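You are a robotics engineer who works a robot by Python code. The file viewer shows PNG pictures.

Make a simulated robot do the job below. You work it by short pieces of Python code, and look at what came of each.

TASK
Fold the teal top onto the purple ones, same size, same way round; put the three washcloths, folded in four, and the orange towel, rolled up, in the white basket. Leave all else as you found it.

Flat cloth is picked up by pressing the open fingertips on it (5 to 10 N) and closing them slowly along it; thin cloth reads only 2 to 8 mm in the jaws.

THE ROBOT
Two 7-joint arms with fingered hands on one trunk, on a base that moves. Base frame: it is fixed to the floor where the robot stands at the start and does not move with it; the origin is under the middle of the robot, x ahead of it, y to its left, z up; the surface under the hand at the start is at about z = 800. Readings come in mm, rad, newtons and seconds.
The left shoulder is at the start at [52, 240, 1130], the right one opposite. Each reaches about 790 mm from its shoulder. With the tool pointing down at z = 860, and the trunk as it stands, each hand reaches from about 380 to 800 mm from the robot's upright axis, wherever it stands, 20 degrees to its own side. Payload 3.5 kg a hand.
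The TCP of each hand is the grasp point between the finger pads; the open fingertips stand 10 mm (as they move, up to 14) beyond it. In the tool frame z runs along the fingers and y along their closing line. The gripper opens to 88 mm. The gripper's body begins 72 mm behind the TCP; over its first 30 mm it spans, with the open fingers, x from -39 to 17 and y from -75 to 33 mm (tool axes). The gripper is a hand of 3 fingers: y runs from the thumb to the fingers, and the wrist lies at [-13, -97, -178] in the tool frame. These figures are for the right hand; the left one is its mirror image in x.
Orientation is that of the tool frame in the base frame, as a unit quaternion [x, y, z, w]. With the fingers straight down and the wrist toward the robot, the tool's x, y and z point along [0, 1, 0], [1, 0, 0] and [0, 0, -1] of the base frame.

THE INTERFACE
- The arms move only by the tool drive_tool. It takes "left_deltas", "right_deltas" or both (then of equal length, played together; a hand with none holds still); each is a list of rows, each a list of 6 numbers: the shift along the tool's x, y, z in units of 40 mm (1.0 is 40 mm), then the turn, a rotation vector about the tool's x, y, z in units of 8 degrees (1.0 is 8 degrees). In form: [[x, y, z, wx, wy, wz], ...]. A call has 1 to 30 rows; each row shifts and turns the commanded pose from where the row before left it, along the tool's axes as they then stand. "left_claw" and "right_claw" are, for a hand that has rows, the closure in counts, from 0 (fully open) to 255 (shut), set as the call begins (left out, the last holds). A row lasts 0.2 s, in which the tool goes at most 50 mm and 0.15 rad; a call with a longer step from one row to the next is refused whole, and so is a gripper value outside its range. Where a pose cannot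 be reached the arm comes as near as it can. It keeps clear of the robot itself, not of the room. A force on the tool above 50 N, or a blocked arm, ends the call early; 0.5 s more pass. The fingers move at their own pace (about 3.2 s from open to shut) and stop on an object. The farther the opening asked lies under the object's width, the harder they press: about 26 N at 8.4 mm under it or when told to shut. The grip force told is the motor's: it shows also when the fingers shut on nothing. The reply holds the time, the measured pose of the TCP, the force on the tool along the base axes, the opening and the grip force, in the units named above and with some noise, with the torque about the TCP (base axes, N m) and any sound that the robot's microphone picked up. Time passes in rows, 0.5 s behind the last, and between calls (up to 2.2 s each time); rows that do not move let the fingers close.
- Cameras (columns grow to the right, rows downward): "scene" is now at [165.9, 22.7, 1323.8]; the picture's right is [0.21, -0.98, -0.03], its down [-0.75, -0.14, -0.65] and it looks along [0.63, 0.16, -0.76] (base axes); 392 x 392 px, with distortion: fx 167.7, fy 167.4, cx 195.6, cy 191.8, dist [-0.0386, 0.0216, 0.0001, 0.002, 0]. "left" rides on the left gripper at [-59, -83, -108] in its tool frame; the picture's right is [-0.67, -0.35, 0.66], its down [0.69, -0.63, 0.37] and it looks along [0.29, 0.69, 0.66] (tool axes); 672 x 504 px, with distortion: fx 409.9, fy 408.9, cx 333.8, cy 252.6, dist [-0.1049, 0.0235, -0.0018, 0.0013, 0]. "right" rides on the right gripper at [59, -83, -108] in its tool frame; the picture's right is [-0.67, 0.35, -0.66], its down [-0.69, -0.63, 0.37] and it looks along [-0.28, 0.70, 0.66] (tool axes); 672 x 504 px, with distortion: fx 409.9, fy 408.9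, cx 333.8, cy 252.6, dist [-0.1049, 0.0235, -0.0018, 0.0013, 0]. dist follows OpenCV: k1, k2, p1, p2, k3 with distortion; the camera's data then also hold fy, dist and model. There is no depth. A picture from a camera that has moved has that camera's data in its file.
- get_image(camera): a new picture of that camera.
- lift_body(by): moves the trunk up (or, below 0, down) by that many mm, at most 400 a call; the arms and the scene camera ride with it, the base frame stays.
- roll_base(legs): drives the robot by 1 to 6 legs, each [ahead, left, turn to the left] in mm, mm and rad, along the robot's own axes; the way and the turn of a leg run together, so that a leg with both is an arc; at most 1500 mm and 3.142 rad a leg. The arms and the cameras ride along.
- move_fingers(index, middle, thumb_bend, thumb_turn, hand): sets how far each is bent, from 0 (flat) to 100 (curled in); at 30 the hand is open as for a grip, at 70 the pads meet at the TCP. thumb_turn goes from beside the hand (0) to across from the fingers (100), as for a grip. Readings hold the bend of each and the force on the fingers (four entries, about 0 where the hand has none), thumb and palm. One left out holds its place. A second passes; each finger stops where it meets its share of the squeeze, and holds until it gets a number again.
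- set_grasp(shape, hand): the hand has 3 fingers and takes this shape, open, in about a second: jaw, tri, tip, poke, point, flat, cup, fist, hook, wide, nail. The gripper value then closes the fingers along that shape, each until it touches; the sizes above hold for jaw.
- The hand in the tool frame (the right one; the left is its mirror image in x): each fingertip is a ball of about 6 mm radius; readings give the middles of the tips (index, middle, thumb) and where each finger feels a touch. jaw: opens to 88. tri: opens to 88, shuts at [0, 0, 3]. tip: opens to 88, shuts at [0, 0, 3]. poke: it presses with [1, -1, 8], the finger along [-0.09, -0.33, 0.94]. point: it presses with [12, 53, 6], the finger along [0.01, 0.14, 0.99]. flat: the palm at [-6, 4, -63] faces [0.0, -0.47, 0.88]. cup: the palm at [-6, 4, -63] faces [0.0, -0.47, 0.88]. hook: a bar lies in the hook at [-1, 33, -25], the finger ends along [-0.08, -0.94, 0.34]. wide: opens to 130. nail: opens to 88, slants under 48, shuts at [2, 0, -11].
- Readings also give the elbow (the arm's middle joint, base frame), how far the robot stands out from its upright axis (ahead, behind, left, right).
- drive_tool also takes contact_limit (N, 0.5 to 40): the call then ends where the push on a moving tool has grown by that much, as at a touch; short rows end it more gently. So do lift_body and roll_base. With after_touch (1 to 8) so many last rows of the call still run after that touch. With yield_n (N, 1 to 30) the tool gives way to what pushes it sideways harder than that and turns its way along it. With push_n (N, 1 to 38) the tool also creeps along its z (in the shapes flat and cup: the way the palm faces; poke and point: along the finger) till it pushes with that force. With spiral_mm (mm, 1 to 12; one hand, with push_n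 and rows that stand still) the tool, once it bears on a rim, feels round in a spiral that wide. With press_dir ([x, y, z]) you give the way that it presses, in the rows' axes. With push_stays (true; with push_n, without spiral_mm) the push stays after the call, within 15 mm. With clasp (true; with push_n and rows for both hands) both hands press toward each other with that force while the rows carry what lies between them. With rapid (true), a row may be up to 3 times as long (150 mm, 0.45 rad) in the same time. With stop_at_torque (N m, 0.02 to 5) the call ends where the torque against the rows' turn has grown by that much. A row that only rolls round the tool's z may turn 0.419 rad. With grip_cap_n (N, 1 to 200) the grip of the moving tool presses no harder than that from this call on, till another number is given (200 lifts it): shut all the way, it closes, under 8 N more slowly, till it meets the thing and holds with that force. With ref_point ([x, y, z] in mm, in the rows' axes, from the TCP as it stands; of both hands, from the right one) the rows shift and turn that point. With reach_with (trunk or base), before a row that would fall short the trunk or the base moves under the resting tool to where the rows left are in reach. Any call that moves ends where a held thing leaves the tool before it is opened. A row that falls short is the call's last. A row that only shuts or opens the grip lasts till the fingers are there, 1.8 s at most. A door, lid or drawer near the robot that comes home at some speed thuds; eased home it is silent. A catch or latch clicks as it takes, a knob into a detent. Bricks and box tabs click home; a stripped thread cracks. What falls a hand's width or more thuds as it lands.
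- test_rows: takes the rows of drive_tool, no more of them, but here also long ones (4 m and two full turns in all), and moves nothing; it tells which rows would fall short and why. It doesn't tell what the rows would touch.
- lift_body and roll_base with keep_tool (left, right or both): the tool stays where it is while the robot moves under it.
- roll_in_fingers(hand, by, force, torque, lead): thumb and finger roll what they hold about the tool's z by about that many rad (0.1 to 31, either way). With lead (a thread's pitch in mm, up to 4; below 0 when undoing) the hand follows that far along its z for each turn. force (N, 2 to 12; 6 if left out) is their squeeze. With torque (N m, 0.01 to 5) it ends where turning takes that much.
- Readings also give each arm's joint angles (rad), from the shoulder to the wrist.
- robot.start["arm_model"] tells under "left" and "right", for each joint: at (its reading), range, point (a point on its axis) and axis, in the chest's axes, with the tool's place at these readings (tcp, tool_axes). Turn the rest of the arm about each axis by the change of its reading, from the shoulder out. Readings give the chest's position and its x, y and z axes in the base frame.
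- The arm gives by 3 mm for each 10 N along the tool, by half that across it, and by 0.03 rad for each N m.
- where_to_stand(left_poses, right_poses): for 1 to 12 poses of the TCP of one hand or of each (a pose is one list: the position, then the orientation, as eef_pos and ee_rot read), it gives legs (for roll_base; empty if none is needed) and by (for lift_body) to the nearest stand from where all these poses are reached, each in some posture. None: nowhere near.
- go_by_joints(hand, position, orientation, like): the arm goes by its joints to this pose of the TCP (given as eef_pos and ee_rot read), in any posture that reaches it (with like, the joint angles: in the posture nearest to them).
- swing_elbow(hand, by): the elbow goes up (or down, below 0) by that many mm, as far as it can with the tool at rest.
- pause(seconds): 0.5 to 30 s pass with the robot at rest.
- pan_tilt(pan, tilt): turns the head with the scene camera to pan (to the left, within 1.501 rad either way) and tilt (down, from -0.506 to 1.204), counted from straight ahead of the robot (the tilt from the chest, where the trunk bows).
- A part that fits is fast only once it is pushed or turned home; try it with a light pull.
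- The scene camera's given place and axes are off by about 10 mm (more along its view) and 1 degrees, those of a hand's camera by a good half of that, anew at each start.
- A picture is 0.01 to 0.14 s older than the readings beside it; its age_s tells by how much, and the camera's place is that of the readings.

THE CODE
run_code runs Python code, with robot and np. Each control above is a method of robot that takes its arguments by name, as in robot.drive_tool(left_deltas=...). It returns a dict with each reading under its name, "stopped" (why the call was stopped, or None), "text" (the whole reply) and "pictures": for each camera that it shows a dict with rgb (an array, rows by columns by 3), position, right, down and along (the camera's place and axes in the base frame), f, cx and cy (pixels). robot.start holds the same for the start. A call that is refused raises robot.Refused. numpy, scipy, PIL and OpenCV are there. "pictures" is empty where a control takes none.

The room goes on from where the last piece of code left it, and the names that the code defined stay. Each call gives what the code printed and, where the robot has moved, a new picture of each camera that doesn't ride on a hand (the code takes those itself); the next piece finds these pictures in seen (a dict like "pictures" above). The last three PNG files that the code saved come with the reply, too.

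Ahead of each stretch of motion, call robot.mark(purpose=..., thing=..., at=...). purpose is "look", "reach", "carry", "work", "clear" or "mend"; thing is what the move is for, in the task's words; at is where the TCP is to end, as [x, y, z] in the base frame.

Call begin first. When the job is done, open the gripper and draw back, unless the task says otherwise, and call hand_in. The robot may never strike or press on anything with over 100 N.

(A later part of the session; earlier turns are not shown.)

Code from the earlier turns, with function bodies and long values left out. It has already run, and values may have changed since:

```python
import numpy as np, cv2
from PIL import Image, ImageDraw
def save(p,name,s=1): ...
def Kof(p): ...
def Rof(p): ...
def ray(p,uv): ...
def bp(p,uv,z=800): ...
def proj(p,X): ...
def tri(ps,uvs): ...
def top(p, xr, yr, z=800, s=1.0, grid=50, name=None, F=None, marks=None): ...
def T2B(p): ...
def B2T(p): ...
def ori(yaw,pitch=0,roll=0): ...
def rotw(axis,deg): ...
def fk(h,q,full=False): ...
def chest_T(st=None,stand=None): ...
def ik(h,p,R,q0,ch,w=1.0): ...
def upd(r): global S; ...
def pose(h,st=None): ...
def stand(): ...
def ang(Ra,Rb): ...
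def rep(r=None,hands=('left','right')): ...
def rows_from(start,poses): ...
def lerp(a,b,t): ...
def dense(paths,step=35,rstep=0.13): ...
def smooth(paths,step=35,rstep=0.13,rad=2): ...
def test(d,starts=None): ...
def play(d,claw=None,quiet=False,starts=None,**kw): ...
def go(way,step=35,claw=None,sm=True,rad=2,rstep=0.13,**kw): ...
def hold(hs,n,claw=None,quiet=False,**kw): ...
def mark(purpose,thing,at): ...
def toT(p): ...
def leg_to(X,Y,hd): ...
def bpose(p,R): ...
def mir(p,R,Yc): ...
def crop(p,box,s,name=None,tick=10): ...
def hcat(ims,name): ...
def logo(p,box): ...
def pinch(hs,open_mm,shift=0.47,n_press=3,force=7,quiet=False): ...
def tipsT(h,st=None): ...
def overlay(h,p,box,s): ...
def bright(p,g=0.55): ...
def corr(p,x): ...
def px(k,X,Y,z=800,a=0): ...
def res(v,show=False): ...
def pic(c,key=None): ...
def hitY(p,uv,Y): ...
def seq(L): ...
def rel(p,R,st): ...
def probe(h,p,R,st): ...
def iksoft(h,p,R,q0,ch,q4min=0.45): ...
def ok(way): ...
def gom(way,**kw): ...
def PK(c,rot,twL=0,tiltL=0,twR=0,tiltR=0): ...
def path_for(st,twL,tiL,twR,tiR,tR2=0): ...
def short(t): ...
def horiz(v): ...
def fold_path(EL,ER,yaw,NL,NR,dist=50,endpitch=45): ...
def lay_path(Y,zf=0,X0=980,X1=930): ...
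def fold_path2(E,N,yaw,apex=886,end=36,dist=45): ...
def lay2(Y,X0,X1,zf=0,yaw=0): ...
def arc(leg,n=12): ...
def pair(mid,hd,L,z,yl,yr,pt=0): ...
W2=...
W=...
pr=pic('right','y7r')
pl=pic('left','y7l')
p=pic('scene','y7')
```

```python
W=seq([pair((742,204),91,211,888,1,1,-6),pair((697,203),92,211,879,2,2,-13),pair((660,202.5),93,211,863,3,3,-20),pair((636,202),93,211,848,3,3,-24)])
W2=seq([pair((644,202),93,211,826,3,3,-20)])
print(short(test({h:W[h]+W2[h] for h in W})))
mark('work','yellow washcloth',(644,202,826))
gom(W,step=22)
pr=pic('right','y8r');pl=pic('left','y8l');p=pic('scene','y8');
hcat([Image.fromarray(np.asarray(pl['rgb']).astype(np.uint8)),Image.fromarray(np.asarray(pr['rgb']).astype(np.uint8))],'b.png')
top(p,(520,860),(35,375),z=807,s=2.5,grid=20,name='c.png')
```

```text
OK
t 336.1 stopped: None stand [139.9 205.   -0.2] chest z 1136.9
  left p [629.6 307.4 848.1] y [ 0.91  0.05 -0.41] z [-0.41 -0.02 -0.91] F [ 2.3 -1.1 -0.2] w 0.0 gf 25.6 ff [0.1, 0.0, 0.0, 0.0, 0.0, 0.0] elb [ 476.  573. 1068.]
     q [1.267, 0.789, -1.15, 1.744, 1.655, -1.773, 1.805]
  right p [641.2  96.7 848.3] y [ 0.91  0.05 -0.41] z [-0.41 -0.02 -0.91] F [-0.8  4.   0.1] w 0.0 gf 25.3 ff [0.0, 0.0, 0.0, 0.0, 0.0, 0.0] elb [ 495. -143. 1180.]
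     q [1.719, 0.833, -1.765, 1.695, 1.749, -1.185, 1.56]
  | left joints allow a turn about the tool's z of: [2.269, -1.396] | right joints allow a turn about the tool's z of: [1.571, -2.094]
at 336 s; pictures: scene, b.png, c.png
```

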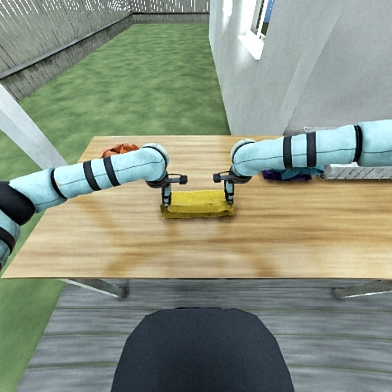

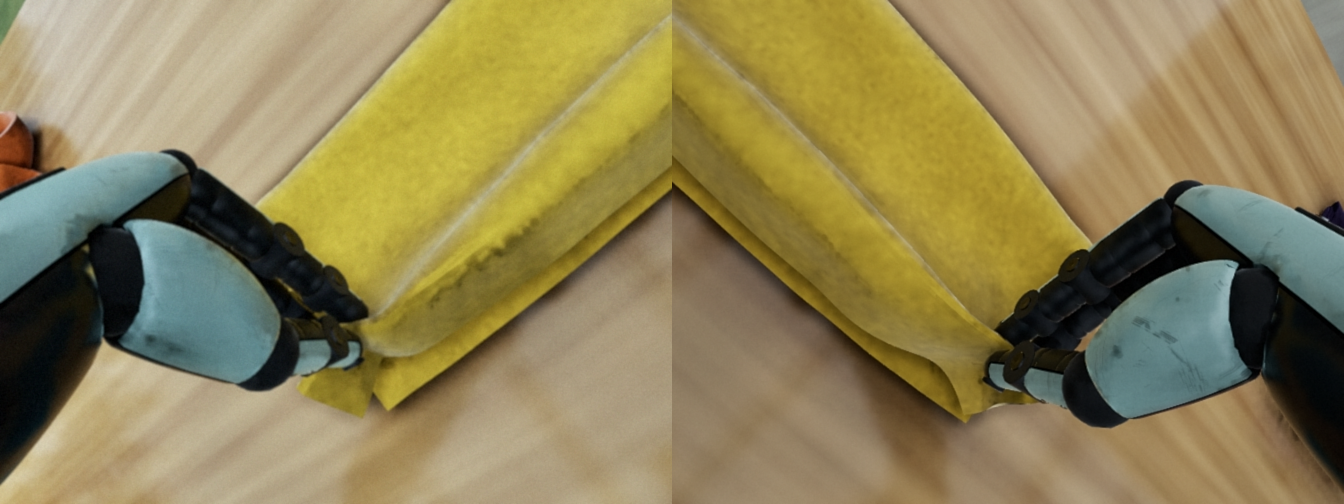

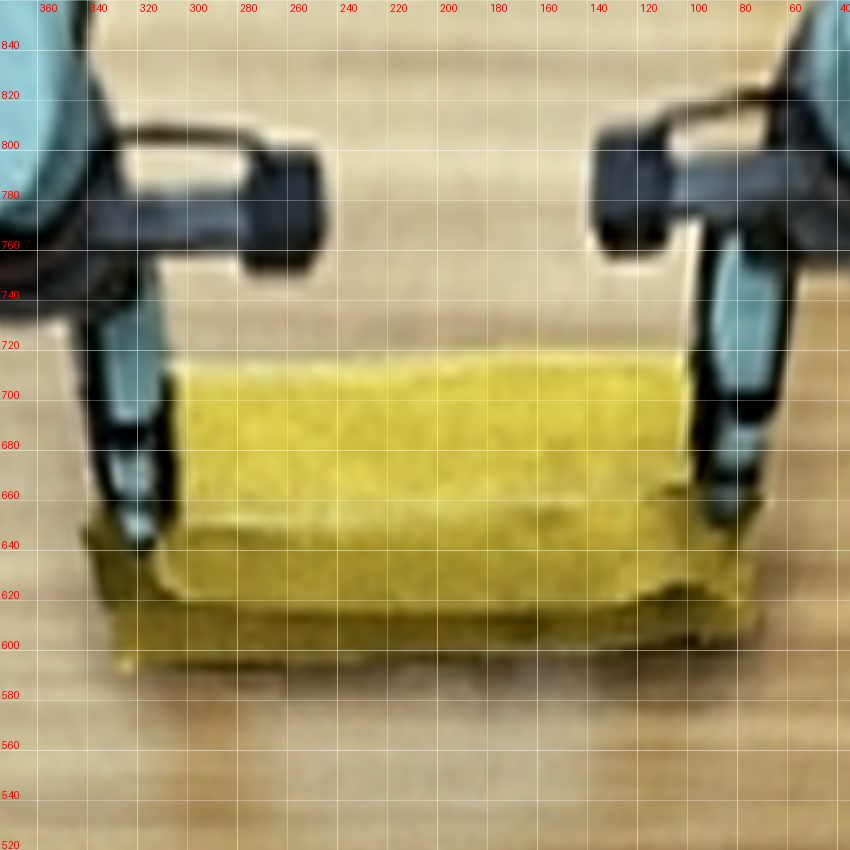

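```python
gom(seq([pair((641,202),93,211,834,3,3,-22),pair((643,202),93,211,825,3,3,-20)]),step=12)
pr=pic('right','y9r');pl=pic('left','y9l');p=pic('scene','y9');
hcat([Image.fromarray(np.asarray(pl['rgb']).astype(np.uint8)),Image.fromarray(np.asarray(pr['rgb']).astype(np.uint8))],'b.png')
top(p,(520,860),(35,375),z=810,s=2.5,grid=20,name='c.png')
```

```text
t 338.2 stopped: None stand [139.9 205.   -0.2] chest z 1136.9
  left p [639.1 307.3 824.9] y [ 0.94  0.05 -0.34] z [-0.34 -0.02 -0.94] F [ 0.2 -0.7  0.8] w 0.0 gf 26.2 ff [0.1, 0.1, 0.0, 0.0, 0.1, 0.1] elb [ 471.  573. 1051.]
     q [1.215, 0.768, -1.157, 1.737, 1.497, -1.705, 1.789]
  right p [649.   95.7 825.4] y [ 0.94  0.05 -0.34] z [-0.34 -0.02 -0.94] F [-0.9  3.6  0. ] w 0.0 gf 25.9 ff [0.1, 0.0, 0.1, 0.0, 0.0, 0.0] elb [ 497. -141. 1165.]
     q [1.676, 0.812, -1.782, 1.693, 1.592, -1.136, 1.628]
  | left joints allow a turn about the tool's z of: [2.443, -1.571] | right joints allow a turn about the tool's z of: [1.571, -2.094]
at 338 s; pictures: scene, b.png, c.png
```

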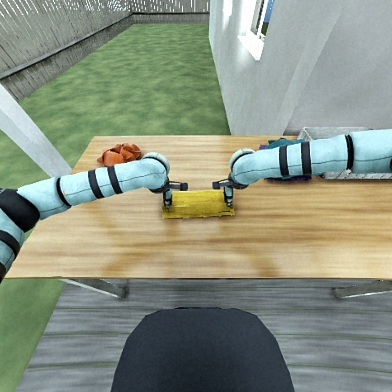

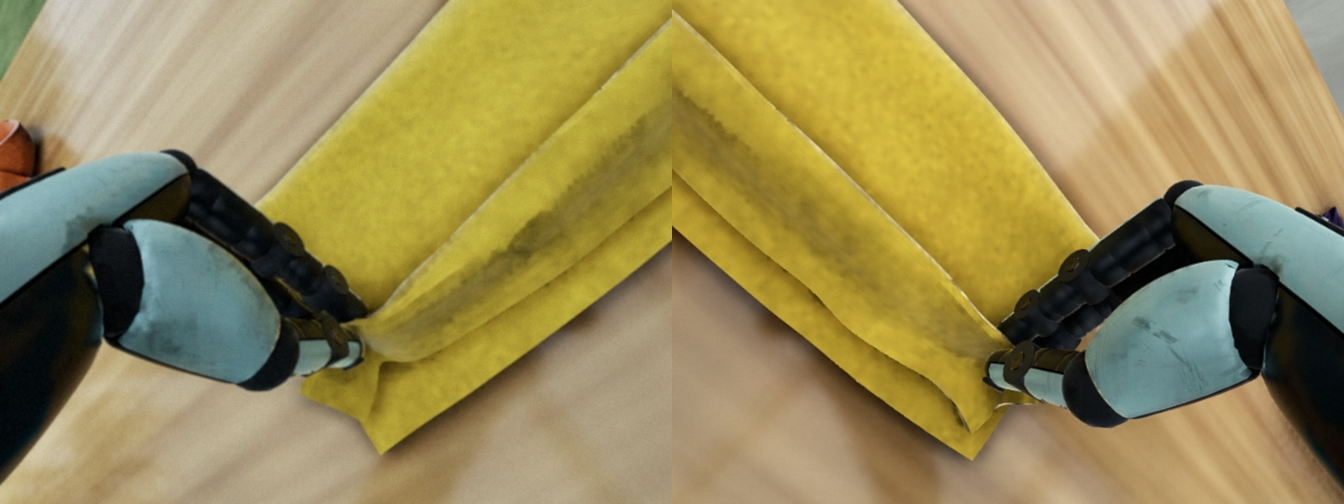

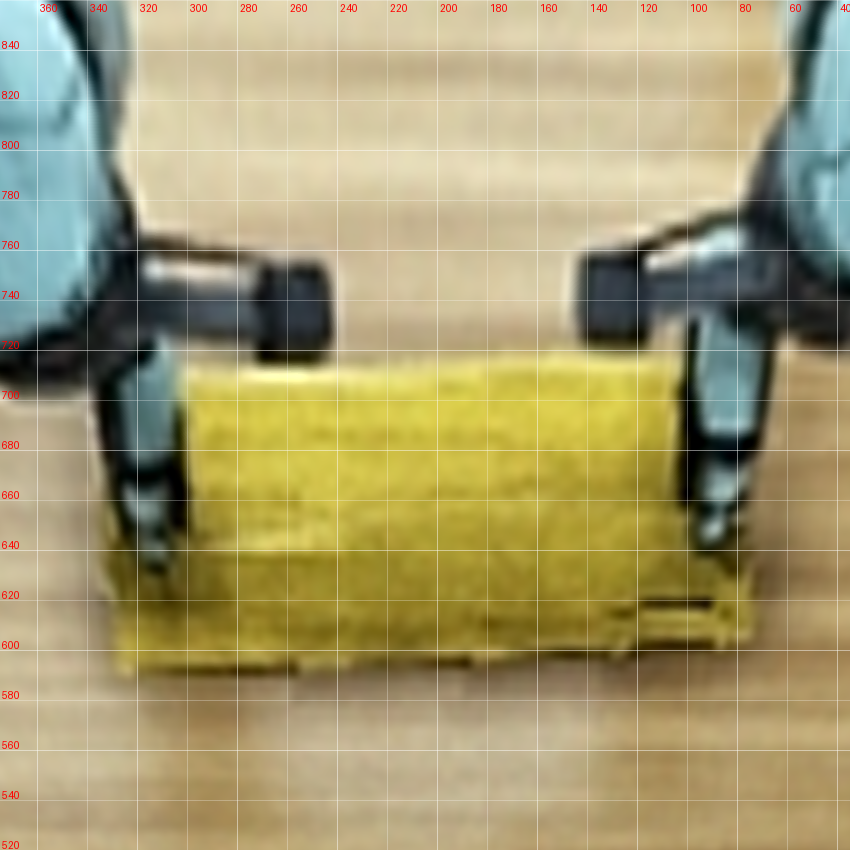

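```python
mark('clear','yellow washcloth',(625,202,850))
st={h:pose(h) for h in ('left','right')}
d={h:[(st[h][0]+np.array(v),st[h][1]) for v in [(-2,0,0.5),(-5,0,1.5),(-8,0,3),(-11,0,7),(-12,0,14)]] for h in st}
play(d,claw=185)
mark('reach','yellow washcloth',(640,165,885))
gom({'left':[((622,315,870),ori(3,-15)),((600,400,925),ori(0,0))],'right':[((632,100,872),ori(15,-14)),((638,165,885),ori(65,0))]},claw={'left':185,'right':72})
pr=pic('right','y10r');pl=pic('left','y10l');p=pic('scene','y10');
hcat([Image.fromarray(np.asarray(pl['rgb']).astype(np.uint8)),Image.fromarray(np.asarray(pr['rgb']).astype(np.uint8))],'b.png')
hcat([top(q,(520,800),(35,375),z=812,s=2,grid=20) for q in (p,pr)],'c.png')
```

```text
t 339.7 stopped: None stand [139.9 205.   -0.2] chest z 1136.9
  left p [626.8 307.1 838.5] y [ 0.94  0.05 -0.34] z [-0.34 -0.02 -0.94] F [ 1.7 -0.7 -1. ] w 26.2 gf 0.1 ff [0.1, 0.0, 0.0, 0.0, 0.0, 0.0] elb [ 470.  579. 1060.]
     q [1.232, 0.799, -1.161, 1.808, 1.534, -1.742, 1.847]
  right p [636.8  96.  839.3] y [ 0.94  0.05 -0.34] z [-0.34 -0.02 -0.94] F [-0.8  2.9 -1.4] w 25.7 gf 0.0 ff [0.0, 0.0, 0.1, 0.0, 0.1, 0.0] elb [ 493. -147. 1177.]
     q [1.707, 0.843, -1.782, 1.766, 1.599, -1.162, 1.676]
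  | left joints allow a turn about the tool's z of: [2.443, -1.571] | right joints allow a turn about the tool's z of: [1.571, -2.269]
t 342.3 stopped: None stand [139.9 205.   -0.2] chest z 1137.0
  left p [600.5 400.9 924.6] y [ 1. -0. -0.] z [-0. -0. -1.] F [-0.3 -1.7 -1.7] w 25.9 gf 0.0 ff [0.0, 0.1, 0.1, 0.0, 0.1, 0.0] elb [ 395.  681. 1116.]
     q [1.14, 1.253, -1.023, 2.313, 1.314, -1.655, 1.866]
  right p [637.8 165.4 884.5] y [ 0.42  0.91 -0.  ] z [ 0. -0. -1.] F [-1.   0.1  0.4] w 61.8 gf 0.0 ff [0.0, 0.1, 0.0, 0.1, 0.0, 0.0] elb [ 485. -170. 1162.]
     q [1.613, 0.909, -1.597, 1.799, 1.648, -0.681, 0.319]
  | left joints allow a turn about the tool's z of: [2.618, -0.698] | right joints allow a turn about the tool's z of: [0.0, -1.92]
at 342 s; pictures: scene, b.png, c.png
```

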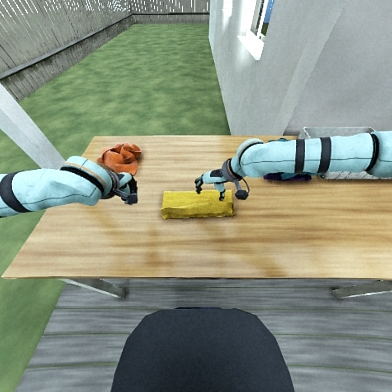

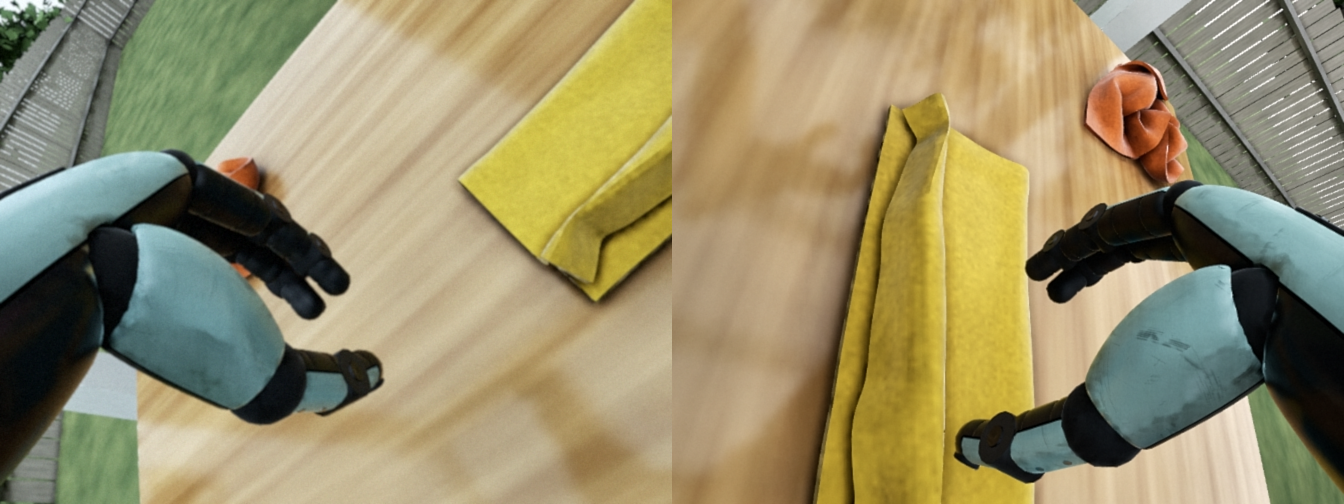

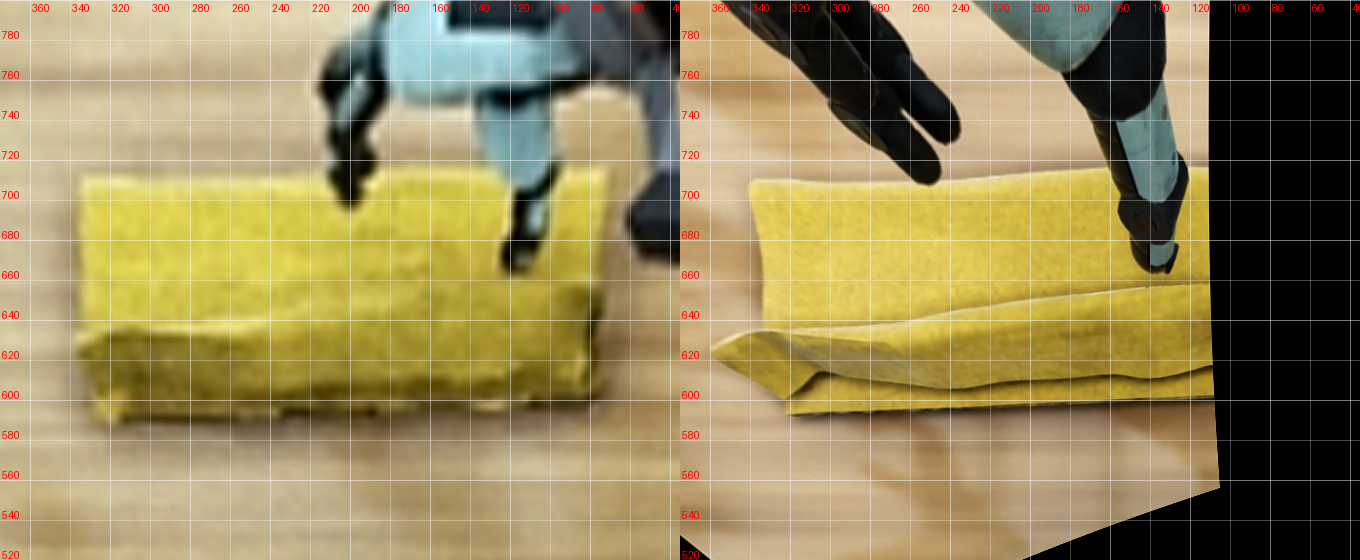

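```python
mark('reach','yellow washcloth',(650,203,818))
gom({'right':[((649,198,850),ori(88,0)),((650,202.5,832),ori(92,0)),((650,202.5,819),ori(92,0))]},step=22)
r=pinch(['right'],63,shift=0,n_press=4,force=8)
pr=pic('right','y11r');pl=pic('left','y11l');p=pic('scene','y11');
hcat([Image.fromarray(np.asarray(pl['rgb']).astype(np.uint8)),Image.fromarray(np.asarray(pr['rgb']).astype(np.uint8))],'b.png')
hcat([top(q,(520,800),(35,375),z=812,s=2,grid=20) for q in (p,pr)],'c.png')
```

```text
t 344.2 stopped: None stand [139.9 205.   -0.2] chest z 1137.1
  right p [649.7 202.7 818.9] y [-0.03  1.    0.  ] z [-0.  0. -1.] F [-0.4  0.8 -0.9] w 62.1 gf 0.0 ff [0.1, 0.0, 0.2, 0.1, 0.0, 0.0] elb [ 499. -116. 1082.]
     q [1.408, 0.642, -1.428, 1.375, 2.15, -0.913, -0.585]
  | right joints allow a turn about the tool's z of: [0.349, -1.222]
t 345.2 stopped: None stand [139.9 205.   -0.2] chest z 1137.2
  right p [649.9 202.9 814. ] y [-0.03  1.    0.01] z [-0.    0.01 -1.  ] F [-1.9  0.3  7.2] w 61.8 gf 0.1 ff [0.0, 0.0, 0.1, 0.0, 0.0, 0.0] elb [ 498. -115. 1077.]
     q [1.396, 0.634, -1.422, 1.36, 2.145, -0.909, -0.599]
  | right joints allow a turn about the tool's z of: [0.349, -1.047]
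t 351.6 stopped: None stand [139.9 205.   -0.2] chest z 1137.1
  right p [650.  203.5 814.8] y [-0.03  1.    0.  ] z [ 0.  0. -1.] F [-0.5  1.1  7.5] w 0.0 gf 26.6 ff [0.0, 0.0, 0.0, 0.0, 0.0, 0.1] elb [ 498. -115. 1078.]
     q [1.398, 0.634, -1.422, 1.363, 2.138, -0.911, -0.59]
  | right joints allow a turn about the tool's z of: [0.349, -1.047]
   tips [[4.7, -0.6, 3.0], [-9.9, 0.7, 2.9], [-0.8, -17.9, 2.8]]
at 352 s; pictures: scene, b.png, c.png
```

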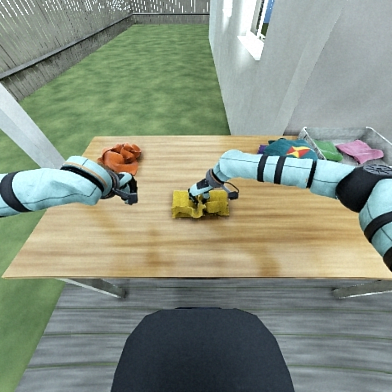

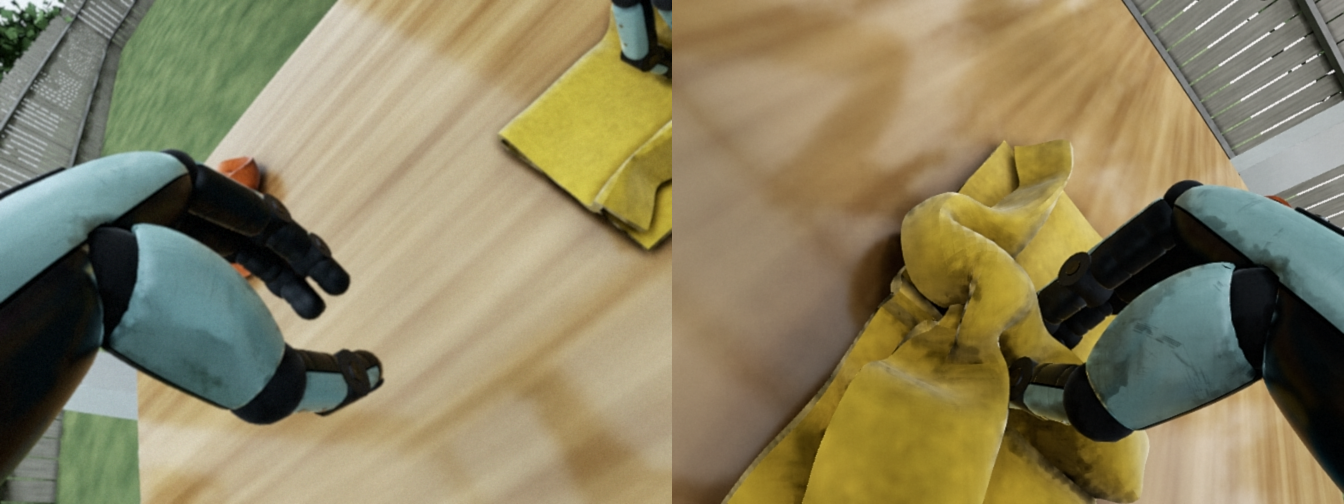

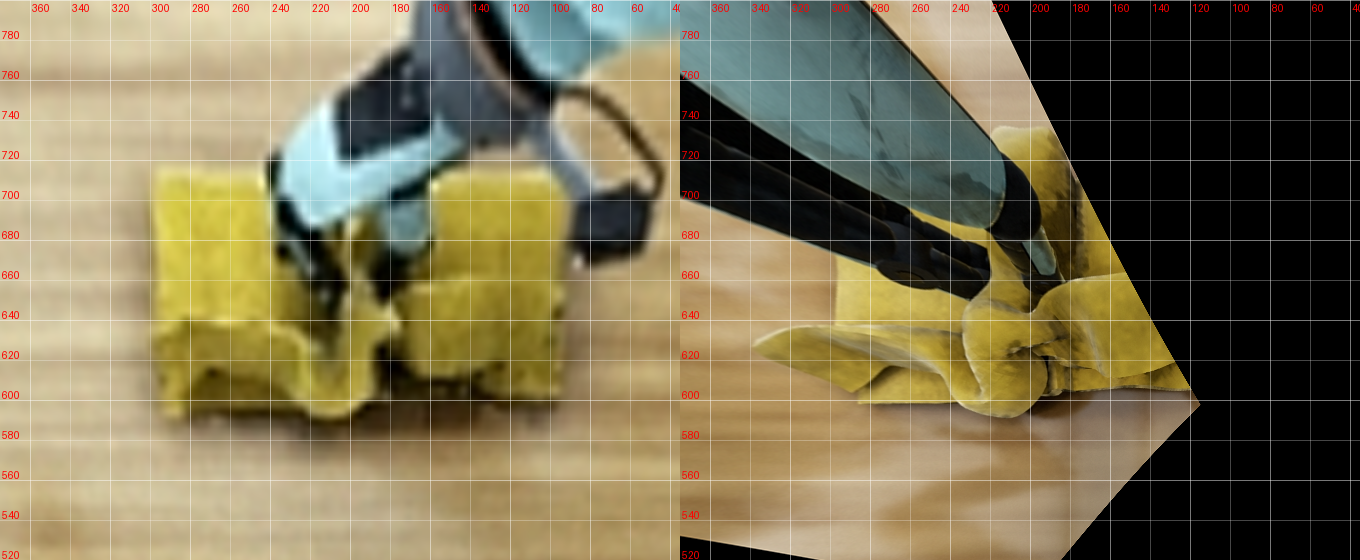

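```python
mark('carry','yellow washcloth',(650,20,990))
gom({'right':[((650,203,860),ori(92,0)),((650,195,925),ori(85,0)),((650,130,975),ori(45,4)),((650,20,990),ori(0,10))]},step=28)
pr=pic('right','y12r');pl=pic('left','y12l');p=pic('scene','y12');
hcat([Image.fromarray(np.asarray(pl['rgb']).astype(np.uint8)),Image.fromarray(np.asarray(pr['rgb']).astype(np.uint8))],'b.png')
crop(bright(p,0.7),(210,130,330,230),7,name='c.png')
```

```text
t 355.6 stopped: None stand [139.9 205.   -0.2] chest z 1137.4
  right p [651.1  19.  986.3] y [0.99 0.   0.17] z [ 0.17 -0.   -0.99] F [-0.7  0.5 -0.1] w 0.0 gf 25.7 ff [0.0, 0.1, 0.0, 0.0, 0.0, 0.1] elb [ 412. -245. 1234.]
     q [1.806, 1.3, -1.653, 2.241, 1.19, -1.339, 1.983]
  | right joints allow a turn about the tool's z of: [0.873, -0.698]
at 357 s; pictures: scene, b.png, c.png
```

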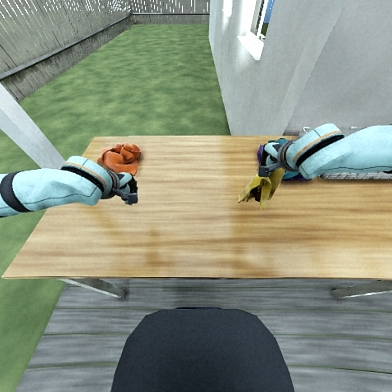

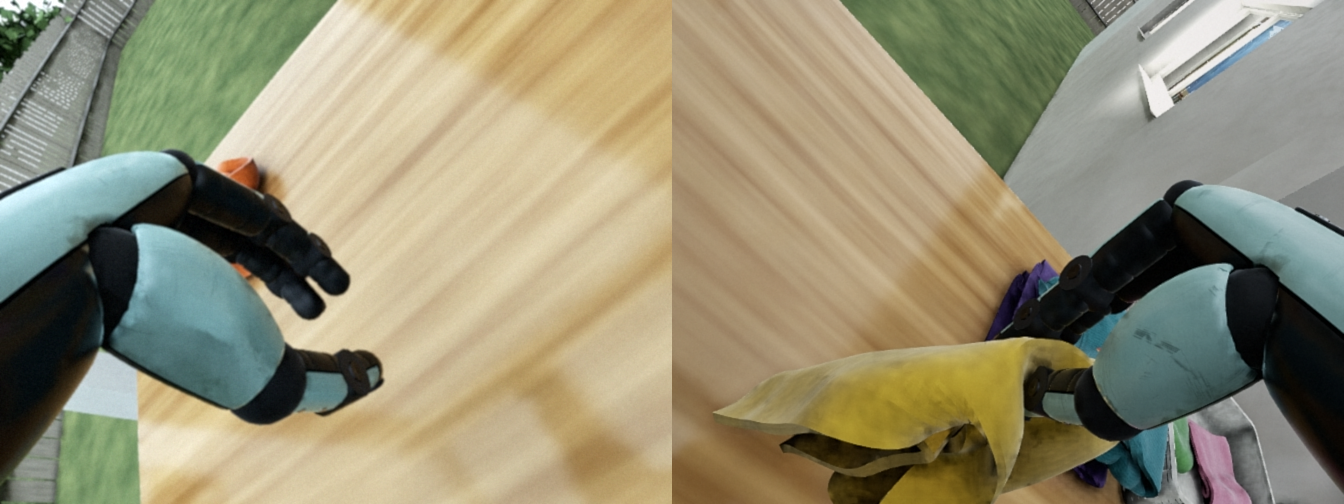

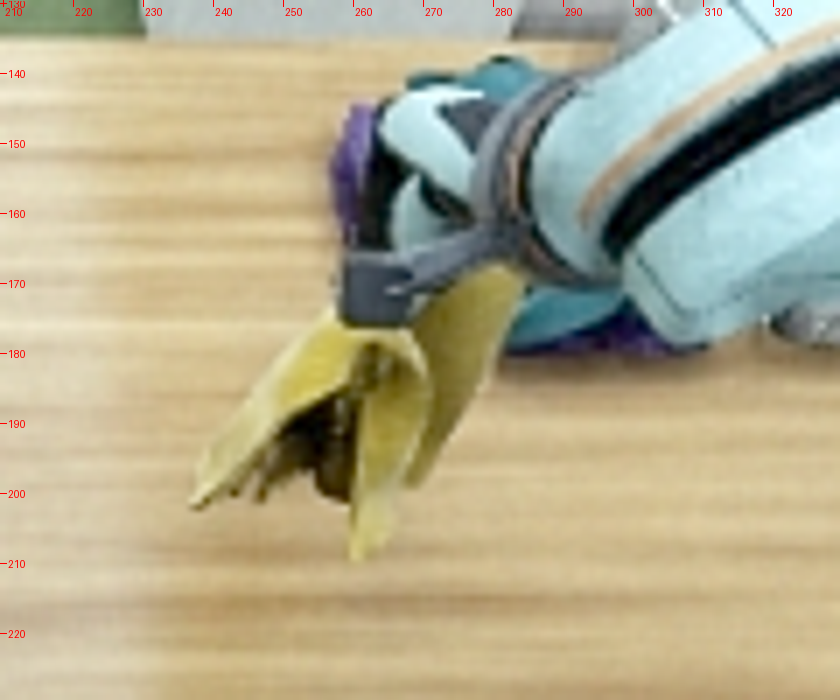

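```python
crop(bright(pr,0.6),(0,300,480,504),2.8,name='a.png',tick=20)
pr=pic('right','y13r');p=pic('scene','y13')
crop(bright(pr,0.6),(0,300,480,504),2.8,name='b.png',tick=20)
crop(bright(p,0.7),(225,155,295,220),12,name='c.png')
print(tri([p,pr],[(237,202),(42,412)]))
print(tri([p,pr],[(246.5,201),(108,446)]))
```

```text
(array([613.41531274,  75.62059567, 873.08448716]), [0.41708418555929094, 0.417084185559165])
(array([617.62560958,  44.13603419, 872.70553664]), [0.009799798909029217, 0.009799798908861165])
at 357 s; pictures: a.png, b.png, c.png
```

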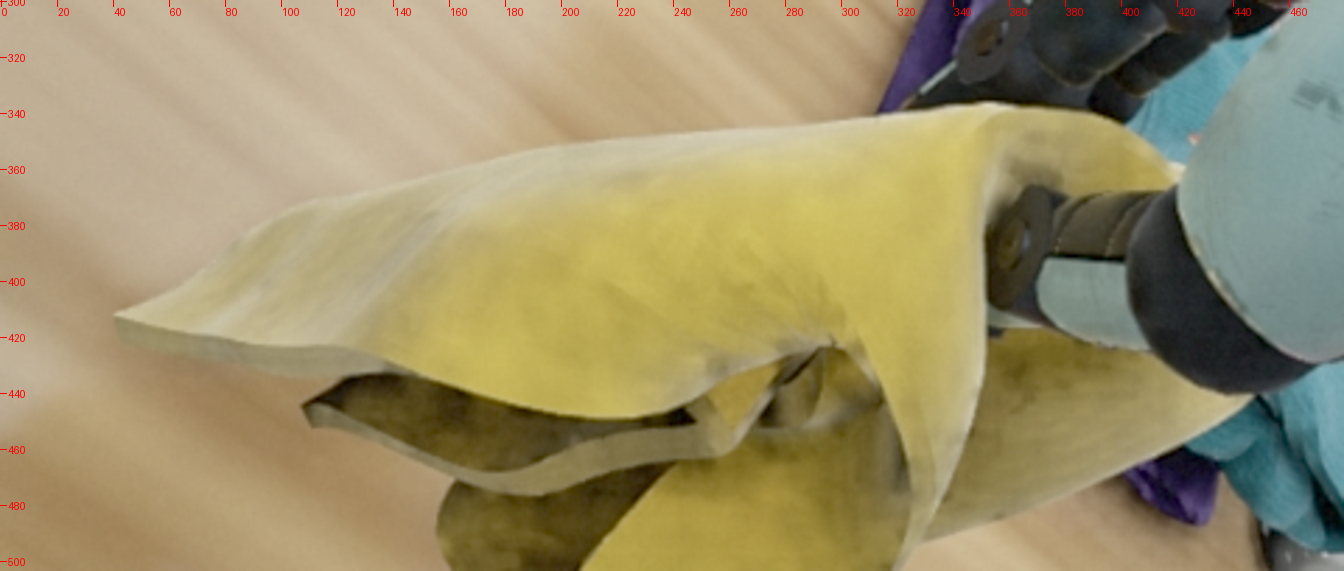

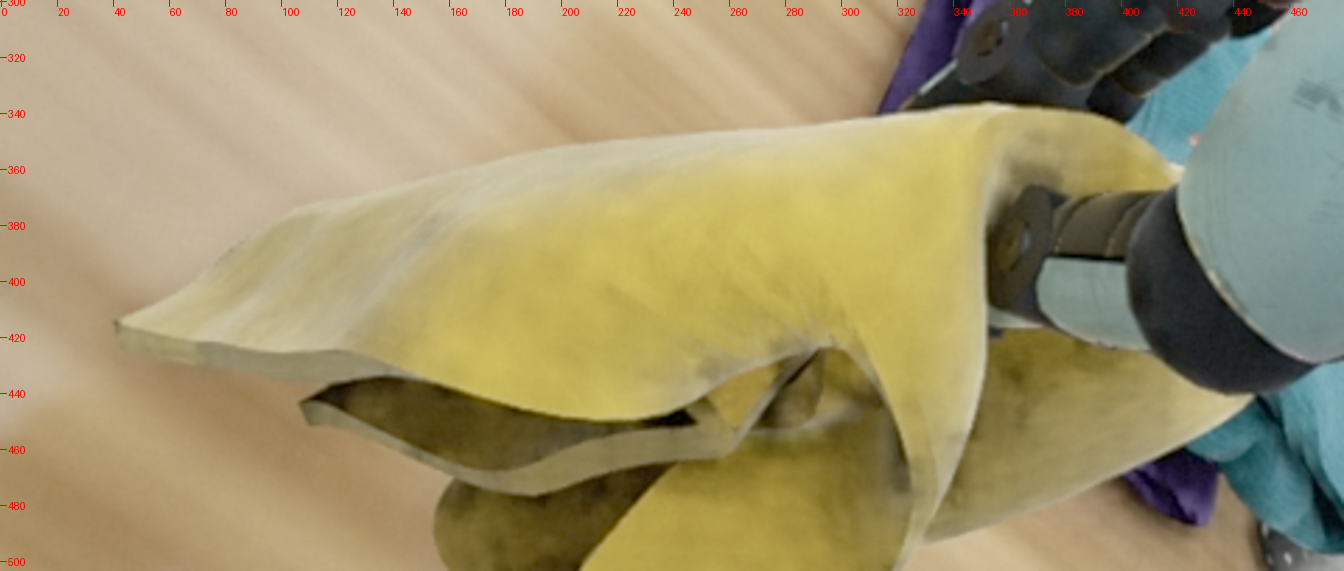

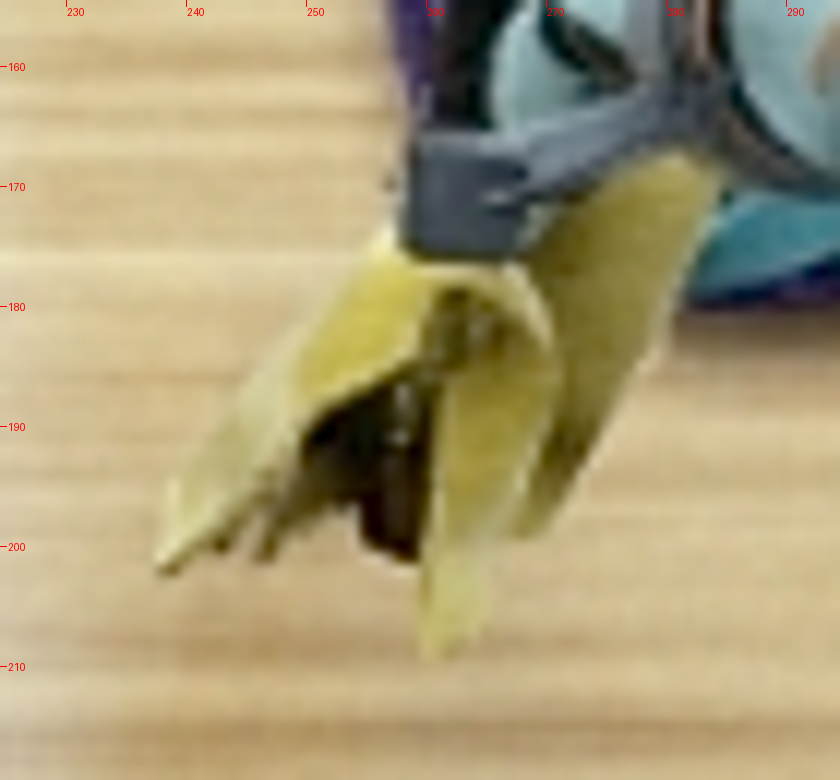

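```python
for n,uv in [('far outer',(237,202)),('far inner',(246.5,201)),('x',(243,200)),('near inner a',(255,199)),('near inner b',(259,201.5)),('near flap a',(260,209)),('near flap b',(265,206)),('near',(266,199)),('closed',(269,199))]:
    print(n,[np.round(bp(p,uv,z)).tolist() for z in (860,872,885)])
print('closed top',bp(p,(284,169),985), tri([p,pr],[(284,169),(447,441)]))
print('hem top',tri([p,pr],[(262,178.5),(296,422)]))
print('hem mid',tri([p,pr],[(255,186),(215,448)]))
print(pr['position'],tipsT('right'))
```

```text
far outer [[623.0, 72.0, 860.0], [614.0, 76.0, 872.0], [605.0, 80.0, 885.0]]
far inner [[626.0, 39.0, 860.0], [618.0, 44.0, 872.0], [609.0, 49.0, 885.0]]
x [[631.0, 50.0, 860.0], [622.0, 55.0, 872.0], [613.0, 59.0, 885.0]]
near inner a [[634.0, 9.0, 860.0], [626.0, 14.0, 872.0], [617.0, 20.0, 885.0]]
near inner b [[624.0, -2.0, 860.0], [616.0, 3.0, 872.0], [607.0, 9.0, 885.0]]
near flap a [[594.0, 2.0, 860.0], [587.0, 7.0, 872.0], [579.0, 13.0, 885.0]]
near flap b [[606.0, -18.0, 860.0], [598.0, -12.0, 872.0], [590.0, -5.0, 885.0]]
near [[634.0, -29.0, 860.0], [626.0, -22.0, 872.0], [616.0, -16.0, 885.0]]
closed [[634.0, -39.0, 860.0], [625.0, -32.0, 872.0], [616.0, -25.0, 885.0]]
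closed top [650.39413182 -43.98740953 985.        ] (array([647.69455175, -42.15095938, 987.27670723]), [0.2520770886584918, 0.2520770886584091])
hem top (array([606.19934678,  33.26870118, 993.60484417]), [0.4078634248620858, 0.40786342486208893])
hem mid (array([598.73100424,  44.28523908, 972.11379307]), [3.6217408432787015, 3.6217408432786797])
[ 550.38596545   84.55919316 1074.29503348] [[645.75202319  23.59621469 984.03669483]
 [654.99146577   8.51864798 982.04679965]
 [635.67925019   7.95445187 981.61089598]]
at 357 s; pictures: none, as the robot has not moved
```

```python
mark('mend','yellow washcloth',(750,75,831))
gom({'right':[((640,75,968),ori(0,2)),((640,100,940),ori(0,-5)),((662,96,912),ori(0,-12)),((703,85,880),ori(0,-20)),((736,78,850),ori(0,-26)),((750,75,832),ori(0,-28))]},step=24)
pr=pic('right','y14r');pl=pic('left','y14l');p=pic('scene','y14');
hcat([Image.fromarray(np.asarray(pl['rgb']).astype(np.uint8)),Image.fromarray(np.asarray(pr['rgb']).astype(np.uint8))],'b.png')
hcat([top(q,(560,840),(-60,220),z=815,s=2.4,grid=20) for q in (p,pr)],'c.png')
```

```text
t 360.1 stopped: None stand [139.9 205.   -0.2] chest z 1138.3
  right p [749.8  75.3 831.8] y [ 0.88  0.01 -0.47] z [-0.47  0.   -0.88] F [-2.4  3.4 -0.7] w 0.0 gf 26.3 ff [0.1, 0.0, 0.0, 0.0, 0.1, 0.1] elb [ 511.  -86. 1119.]
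     q [1.566, 0.583, -1.566, 0.948, 1.988, -1.346, 1.077]
  | right joints allow a turn about the tool's z of: [0.873, -0.873]
at 360 s; pictures: scene, b.png, c.png
```

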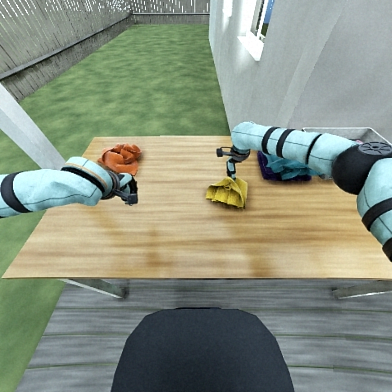

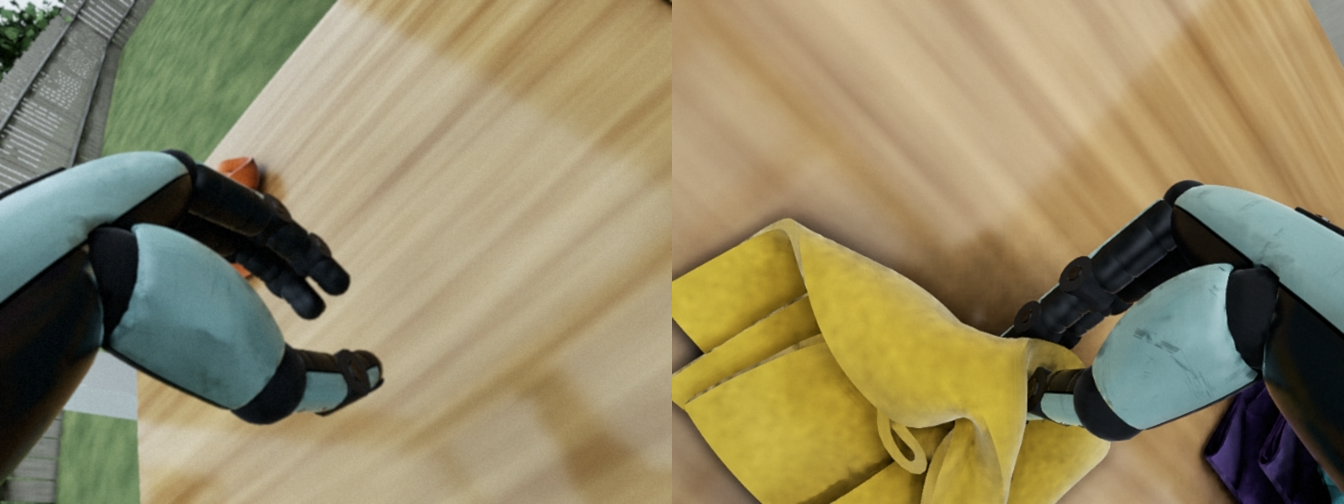

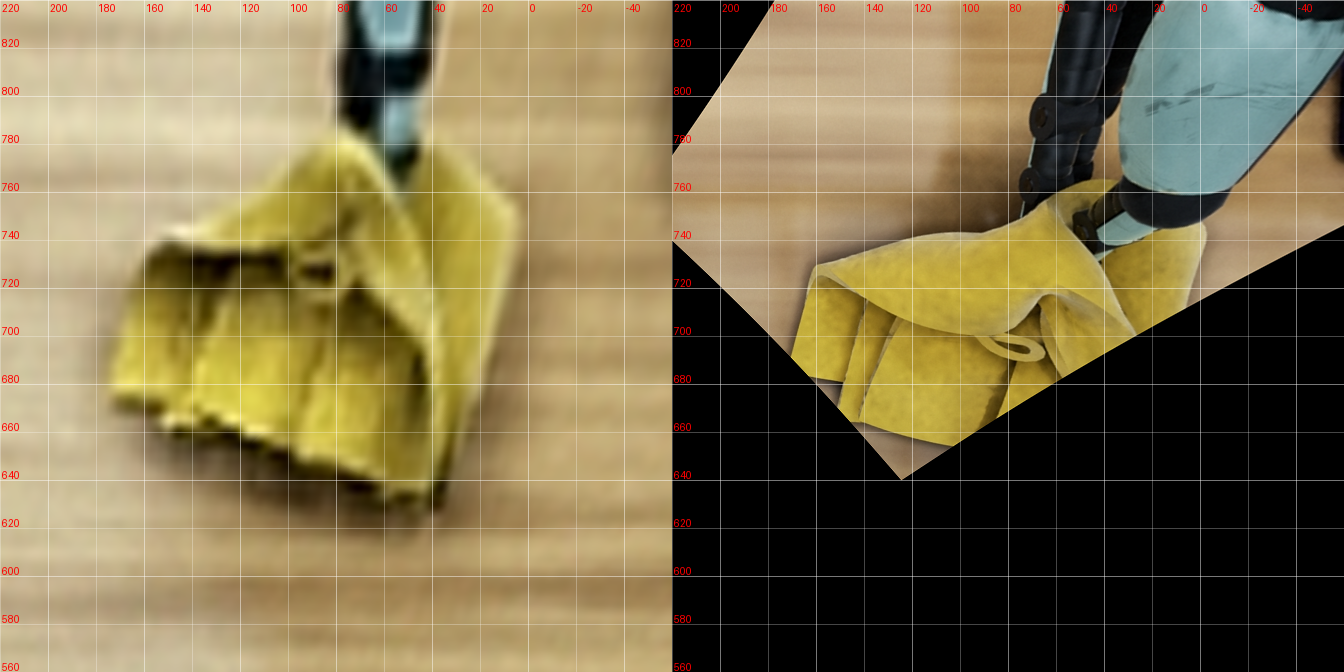

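```python
mark('mend','yellow washcloth',(760,80,880))
p0,R0=pose('right')
d={'right':[(p0+np.array(v),R0) for v in [(1,0,1),(4,0,3),(8,0,7),(13,0,13),(19,0,22)]]+[(p0+np.array((20,3,36)),ori(0,-24)),(p0+np.array((10,6,52)),ori(0,-19))]}
play(d,claw=168)
pr=pic('right','y15r');pl=pic('left','y15l');p=pic('scene','y15');
hcat([Image.fromarray(np.asarray(pl['rgb']).astype(np.uint8)),Image.fromarray(np.asarray(pr['rgb']).astype(np.uint8))],'b.png')
hcat([top(q,(560,840),(-60,220),z=815,s=2.4,grid=20) for q in (p,pr)],'c.png')
```

```text
Traceback (most recent call last):
  File "code114", line 4, in <module>
    play(d,claw=168)
    ~~~~^^^^^^^^^^^^
Refused: row 6 steps farther than a row can; nothing moved
at 360 s; pictures: scene
```

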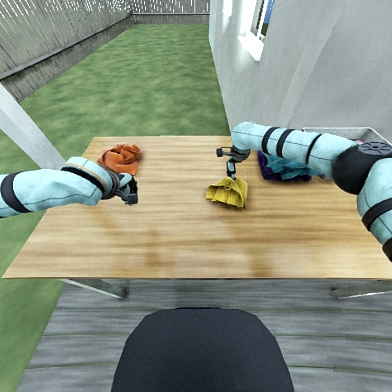

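```python
import types,dis
used=set()
def gl(c):
    for i in dis.get_instructions(c):
        if i.opname=='LOAD_GLOBAL': yield i.argval
    for k in c.co_consts:
        if isinstance(k,types.CodeType): yield from gl(k)
for nm,fn in list(globals().items()):
    if isinstance(fn,types.FunctionType) and fn.__globals__ is globals():
        for a in gl(fn.__code__):
            if a in globals() and not callable(globals()[a]) and not isinstance(globals()[a],types.ModuleType): used.add((a,nm))
from collections import defaultdict
dd=defaultdict(list)
for a,nm in used: dd[a].append(nm)
print(dict(dd))
```

```text
{'pts': ['res'], 'S': ['tipsT', 'rep', 'chest_T', 'stand', 'pose'], 'cams': ['res'], 'RT': ['B2T', 'T2B', 'bpose', 'chest_T', 'pose'], 'robot': ['test', 'play', '_pic', 'pinch', 'hold', 'mark', 'g'], 'PICS': ['res', '_pic', 'px', 'pic'], 'RL2': ['PK'], 'names': ['res'], 'RR2': ['PK'], 'AM': ['ik', 'fk', 'iksoft'], 'LOG': ['play', 'hold'], 'R0': ['ori'], 'A': ['stand'], 'fixed': ['res'], 'c0': ['path_for'], 'CAL': ['pic']}
at 360 s; pictures: none, as the robot has not moved
```

```python
R0=np.array([[0,1,0],[1,0,0],[0,0,-1.]]).T
pp,Rr=pose('right')
print(np.round(ori(0,-28),2),np.round(Rr,2),np.round(ori(92,0),2))
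assert np.abs(ori(0,-28)-Rr).max()<0.03
mark('mend','yellow washcloth',(760,80,880))
d={'right':[(pp+np.array(v),Rr) for v in [(1,0,1),(4,0,3),(8,0,7),(13,0,13),(19,0,22)]]+[(pp+np.array((20,3,36)),ori(0,-24)),(pp+np.array((10,6,52)),ori(0,-19))]}
play(d,claw=168)
pr=pic('right','y15r');pl=pic('left','y15l');p=pic('scene','y15');
hcat([Image.fromarray(np.asarray(pl['rgb']).astype(np.uint8)),Image.fromarray(np.asarray(pr['rgb']).astype(np.uint8))],'b.png')
hcat([top(q,(560,840),(-60,220),z=815,s=2.4,grid=20) for q in (p,pr)],'c.png')
```

```text
[[ 0.    0.88 -0.47]
 [ 1.    0.    0.  ]
 [ 0.   -0.47 -0.88]] [[-0.    0.88 -0.47]
 [ 1.    0.01  0.  ]
 [ 0.01 -0.47 -0.88]] [[-1.   -0.03  0.  ]
 [-0.03  1.    0.  ]
 [ 0.    0.   -1.  ]]
t 362.1 stopped: None stand [139.9 205.   -0.2] chest z 1137.7
  right p [758.8  81.3 884.1] y [ 0.95 -0.01 -0.32] z [-0.32 -0.   -0.95] F [-1.6  2.2 -0.8] w 31.3 gf 0.1 ff [0.0, 0.0, 0.0, 0.0, 0.1, 0.0] elb [ 508. -107. 1164.]
     q [1.688, 0.698, -1.634, 1.185, 1.868, -1.257, 1.248]
  | right joints allow a turn about the tool's z of: [1.047, -1.222]
at 362 s; pictures: scene, b.png, c.png
```

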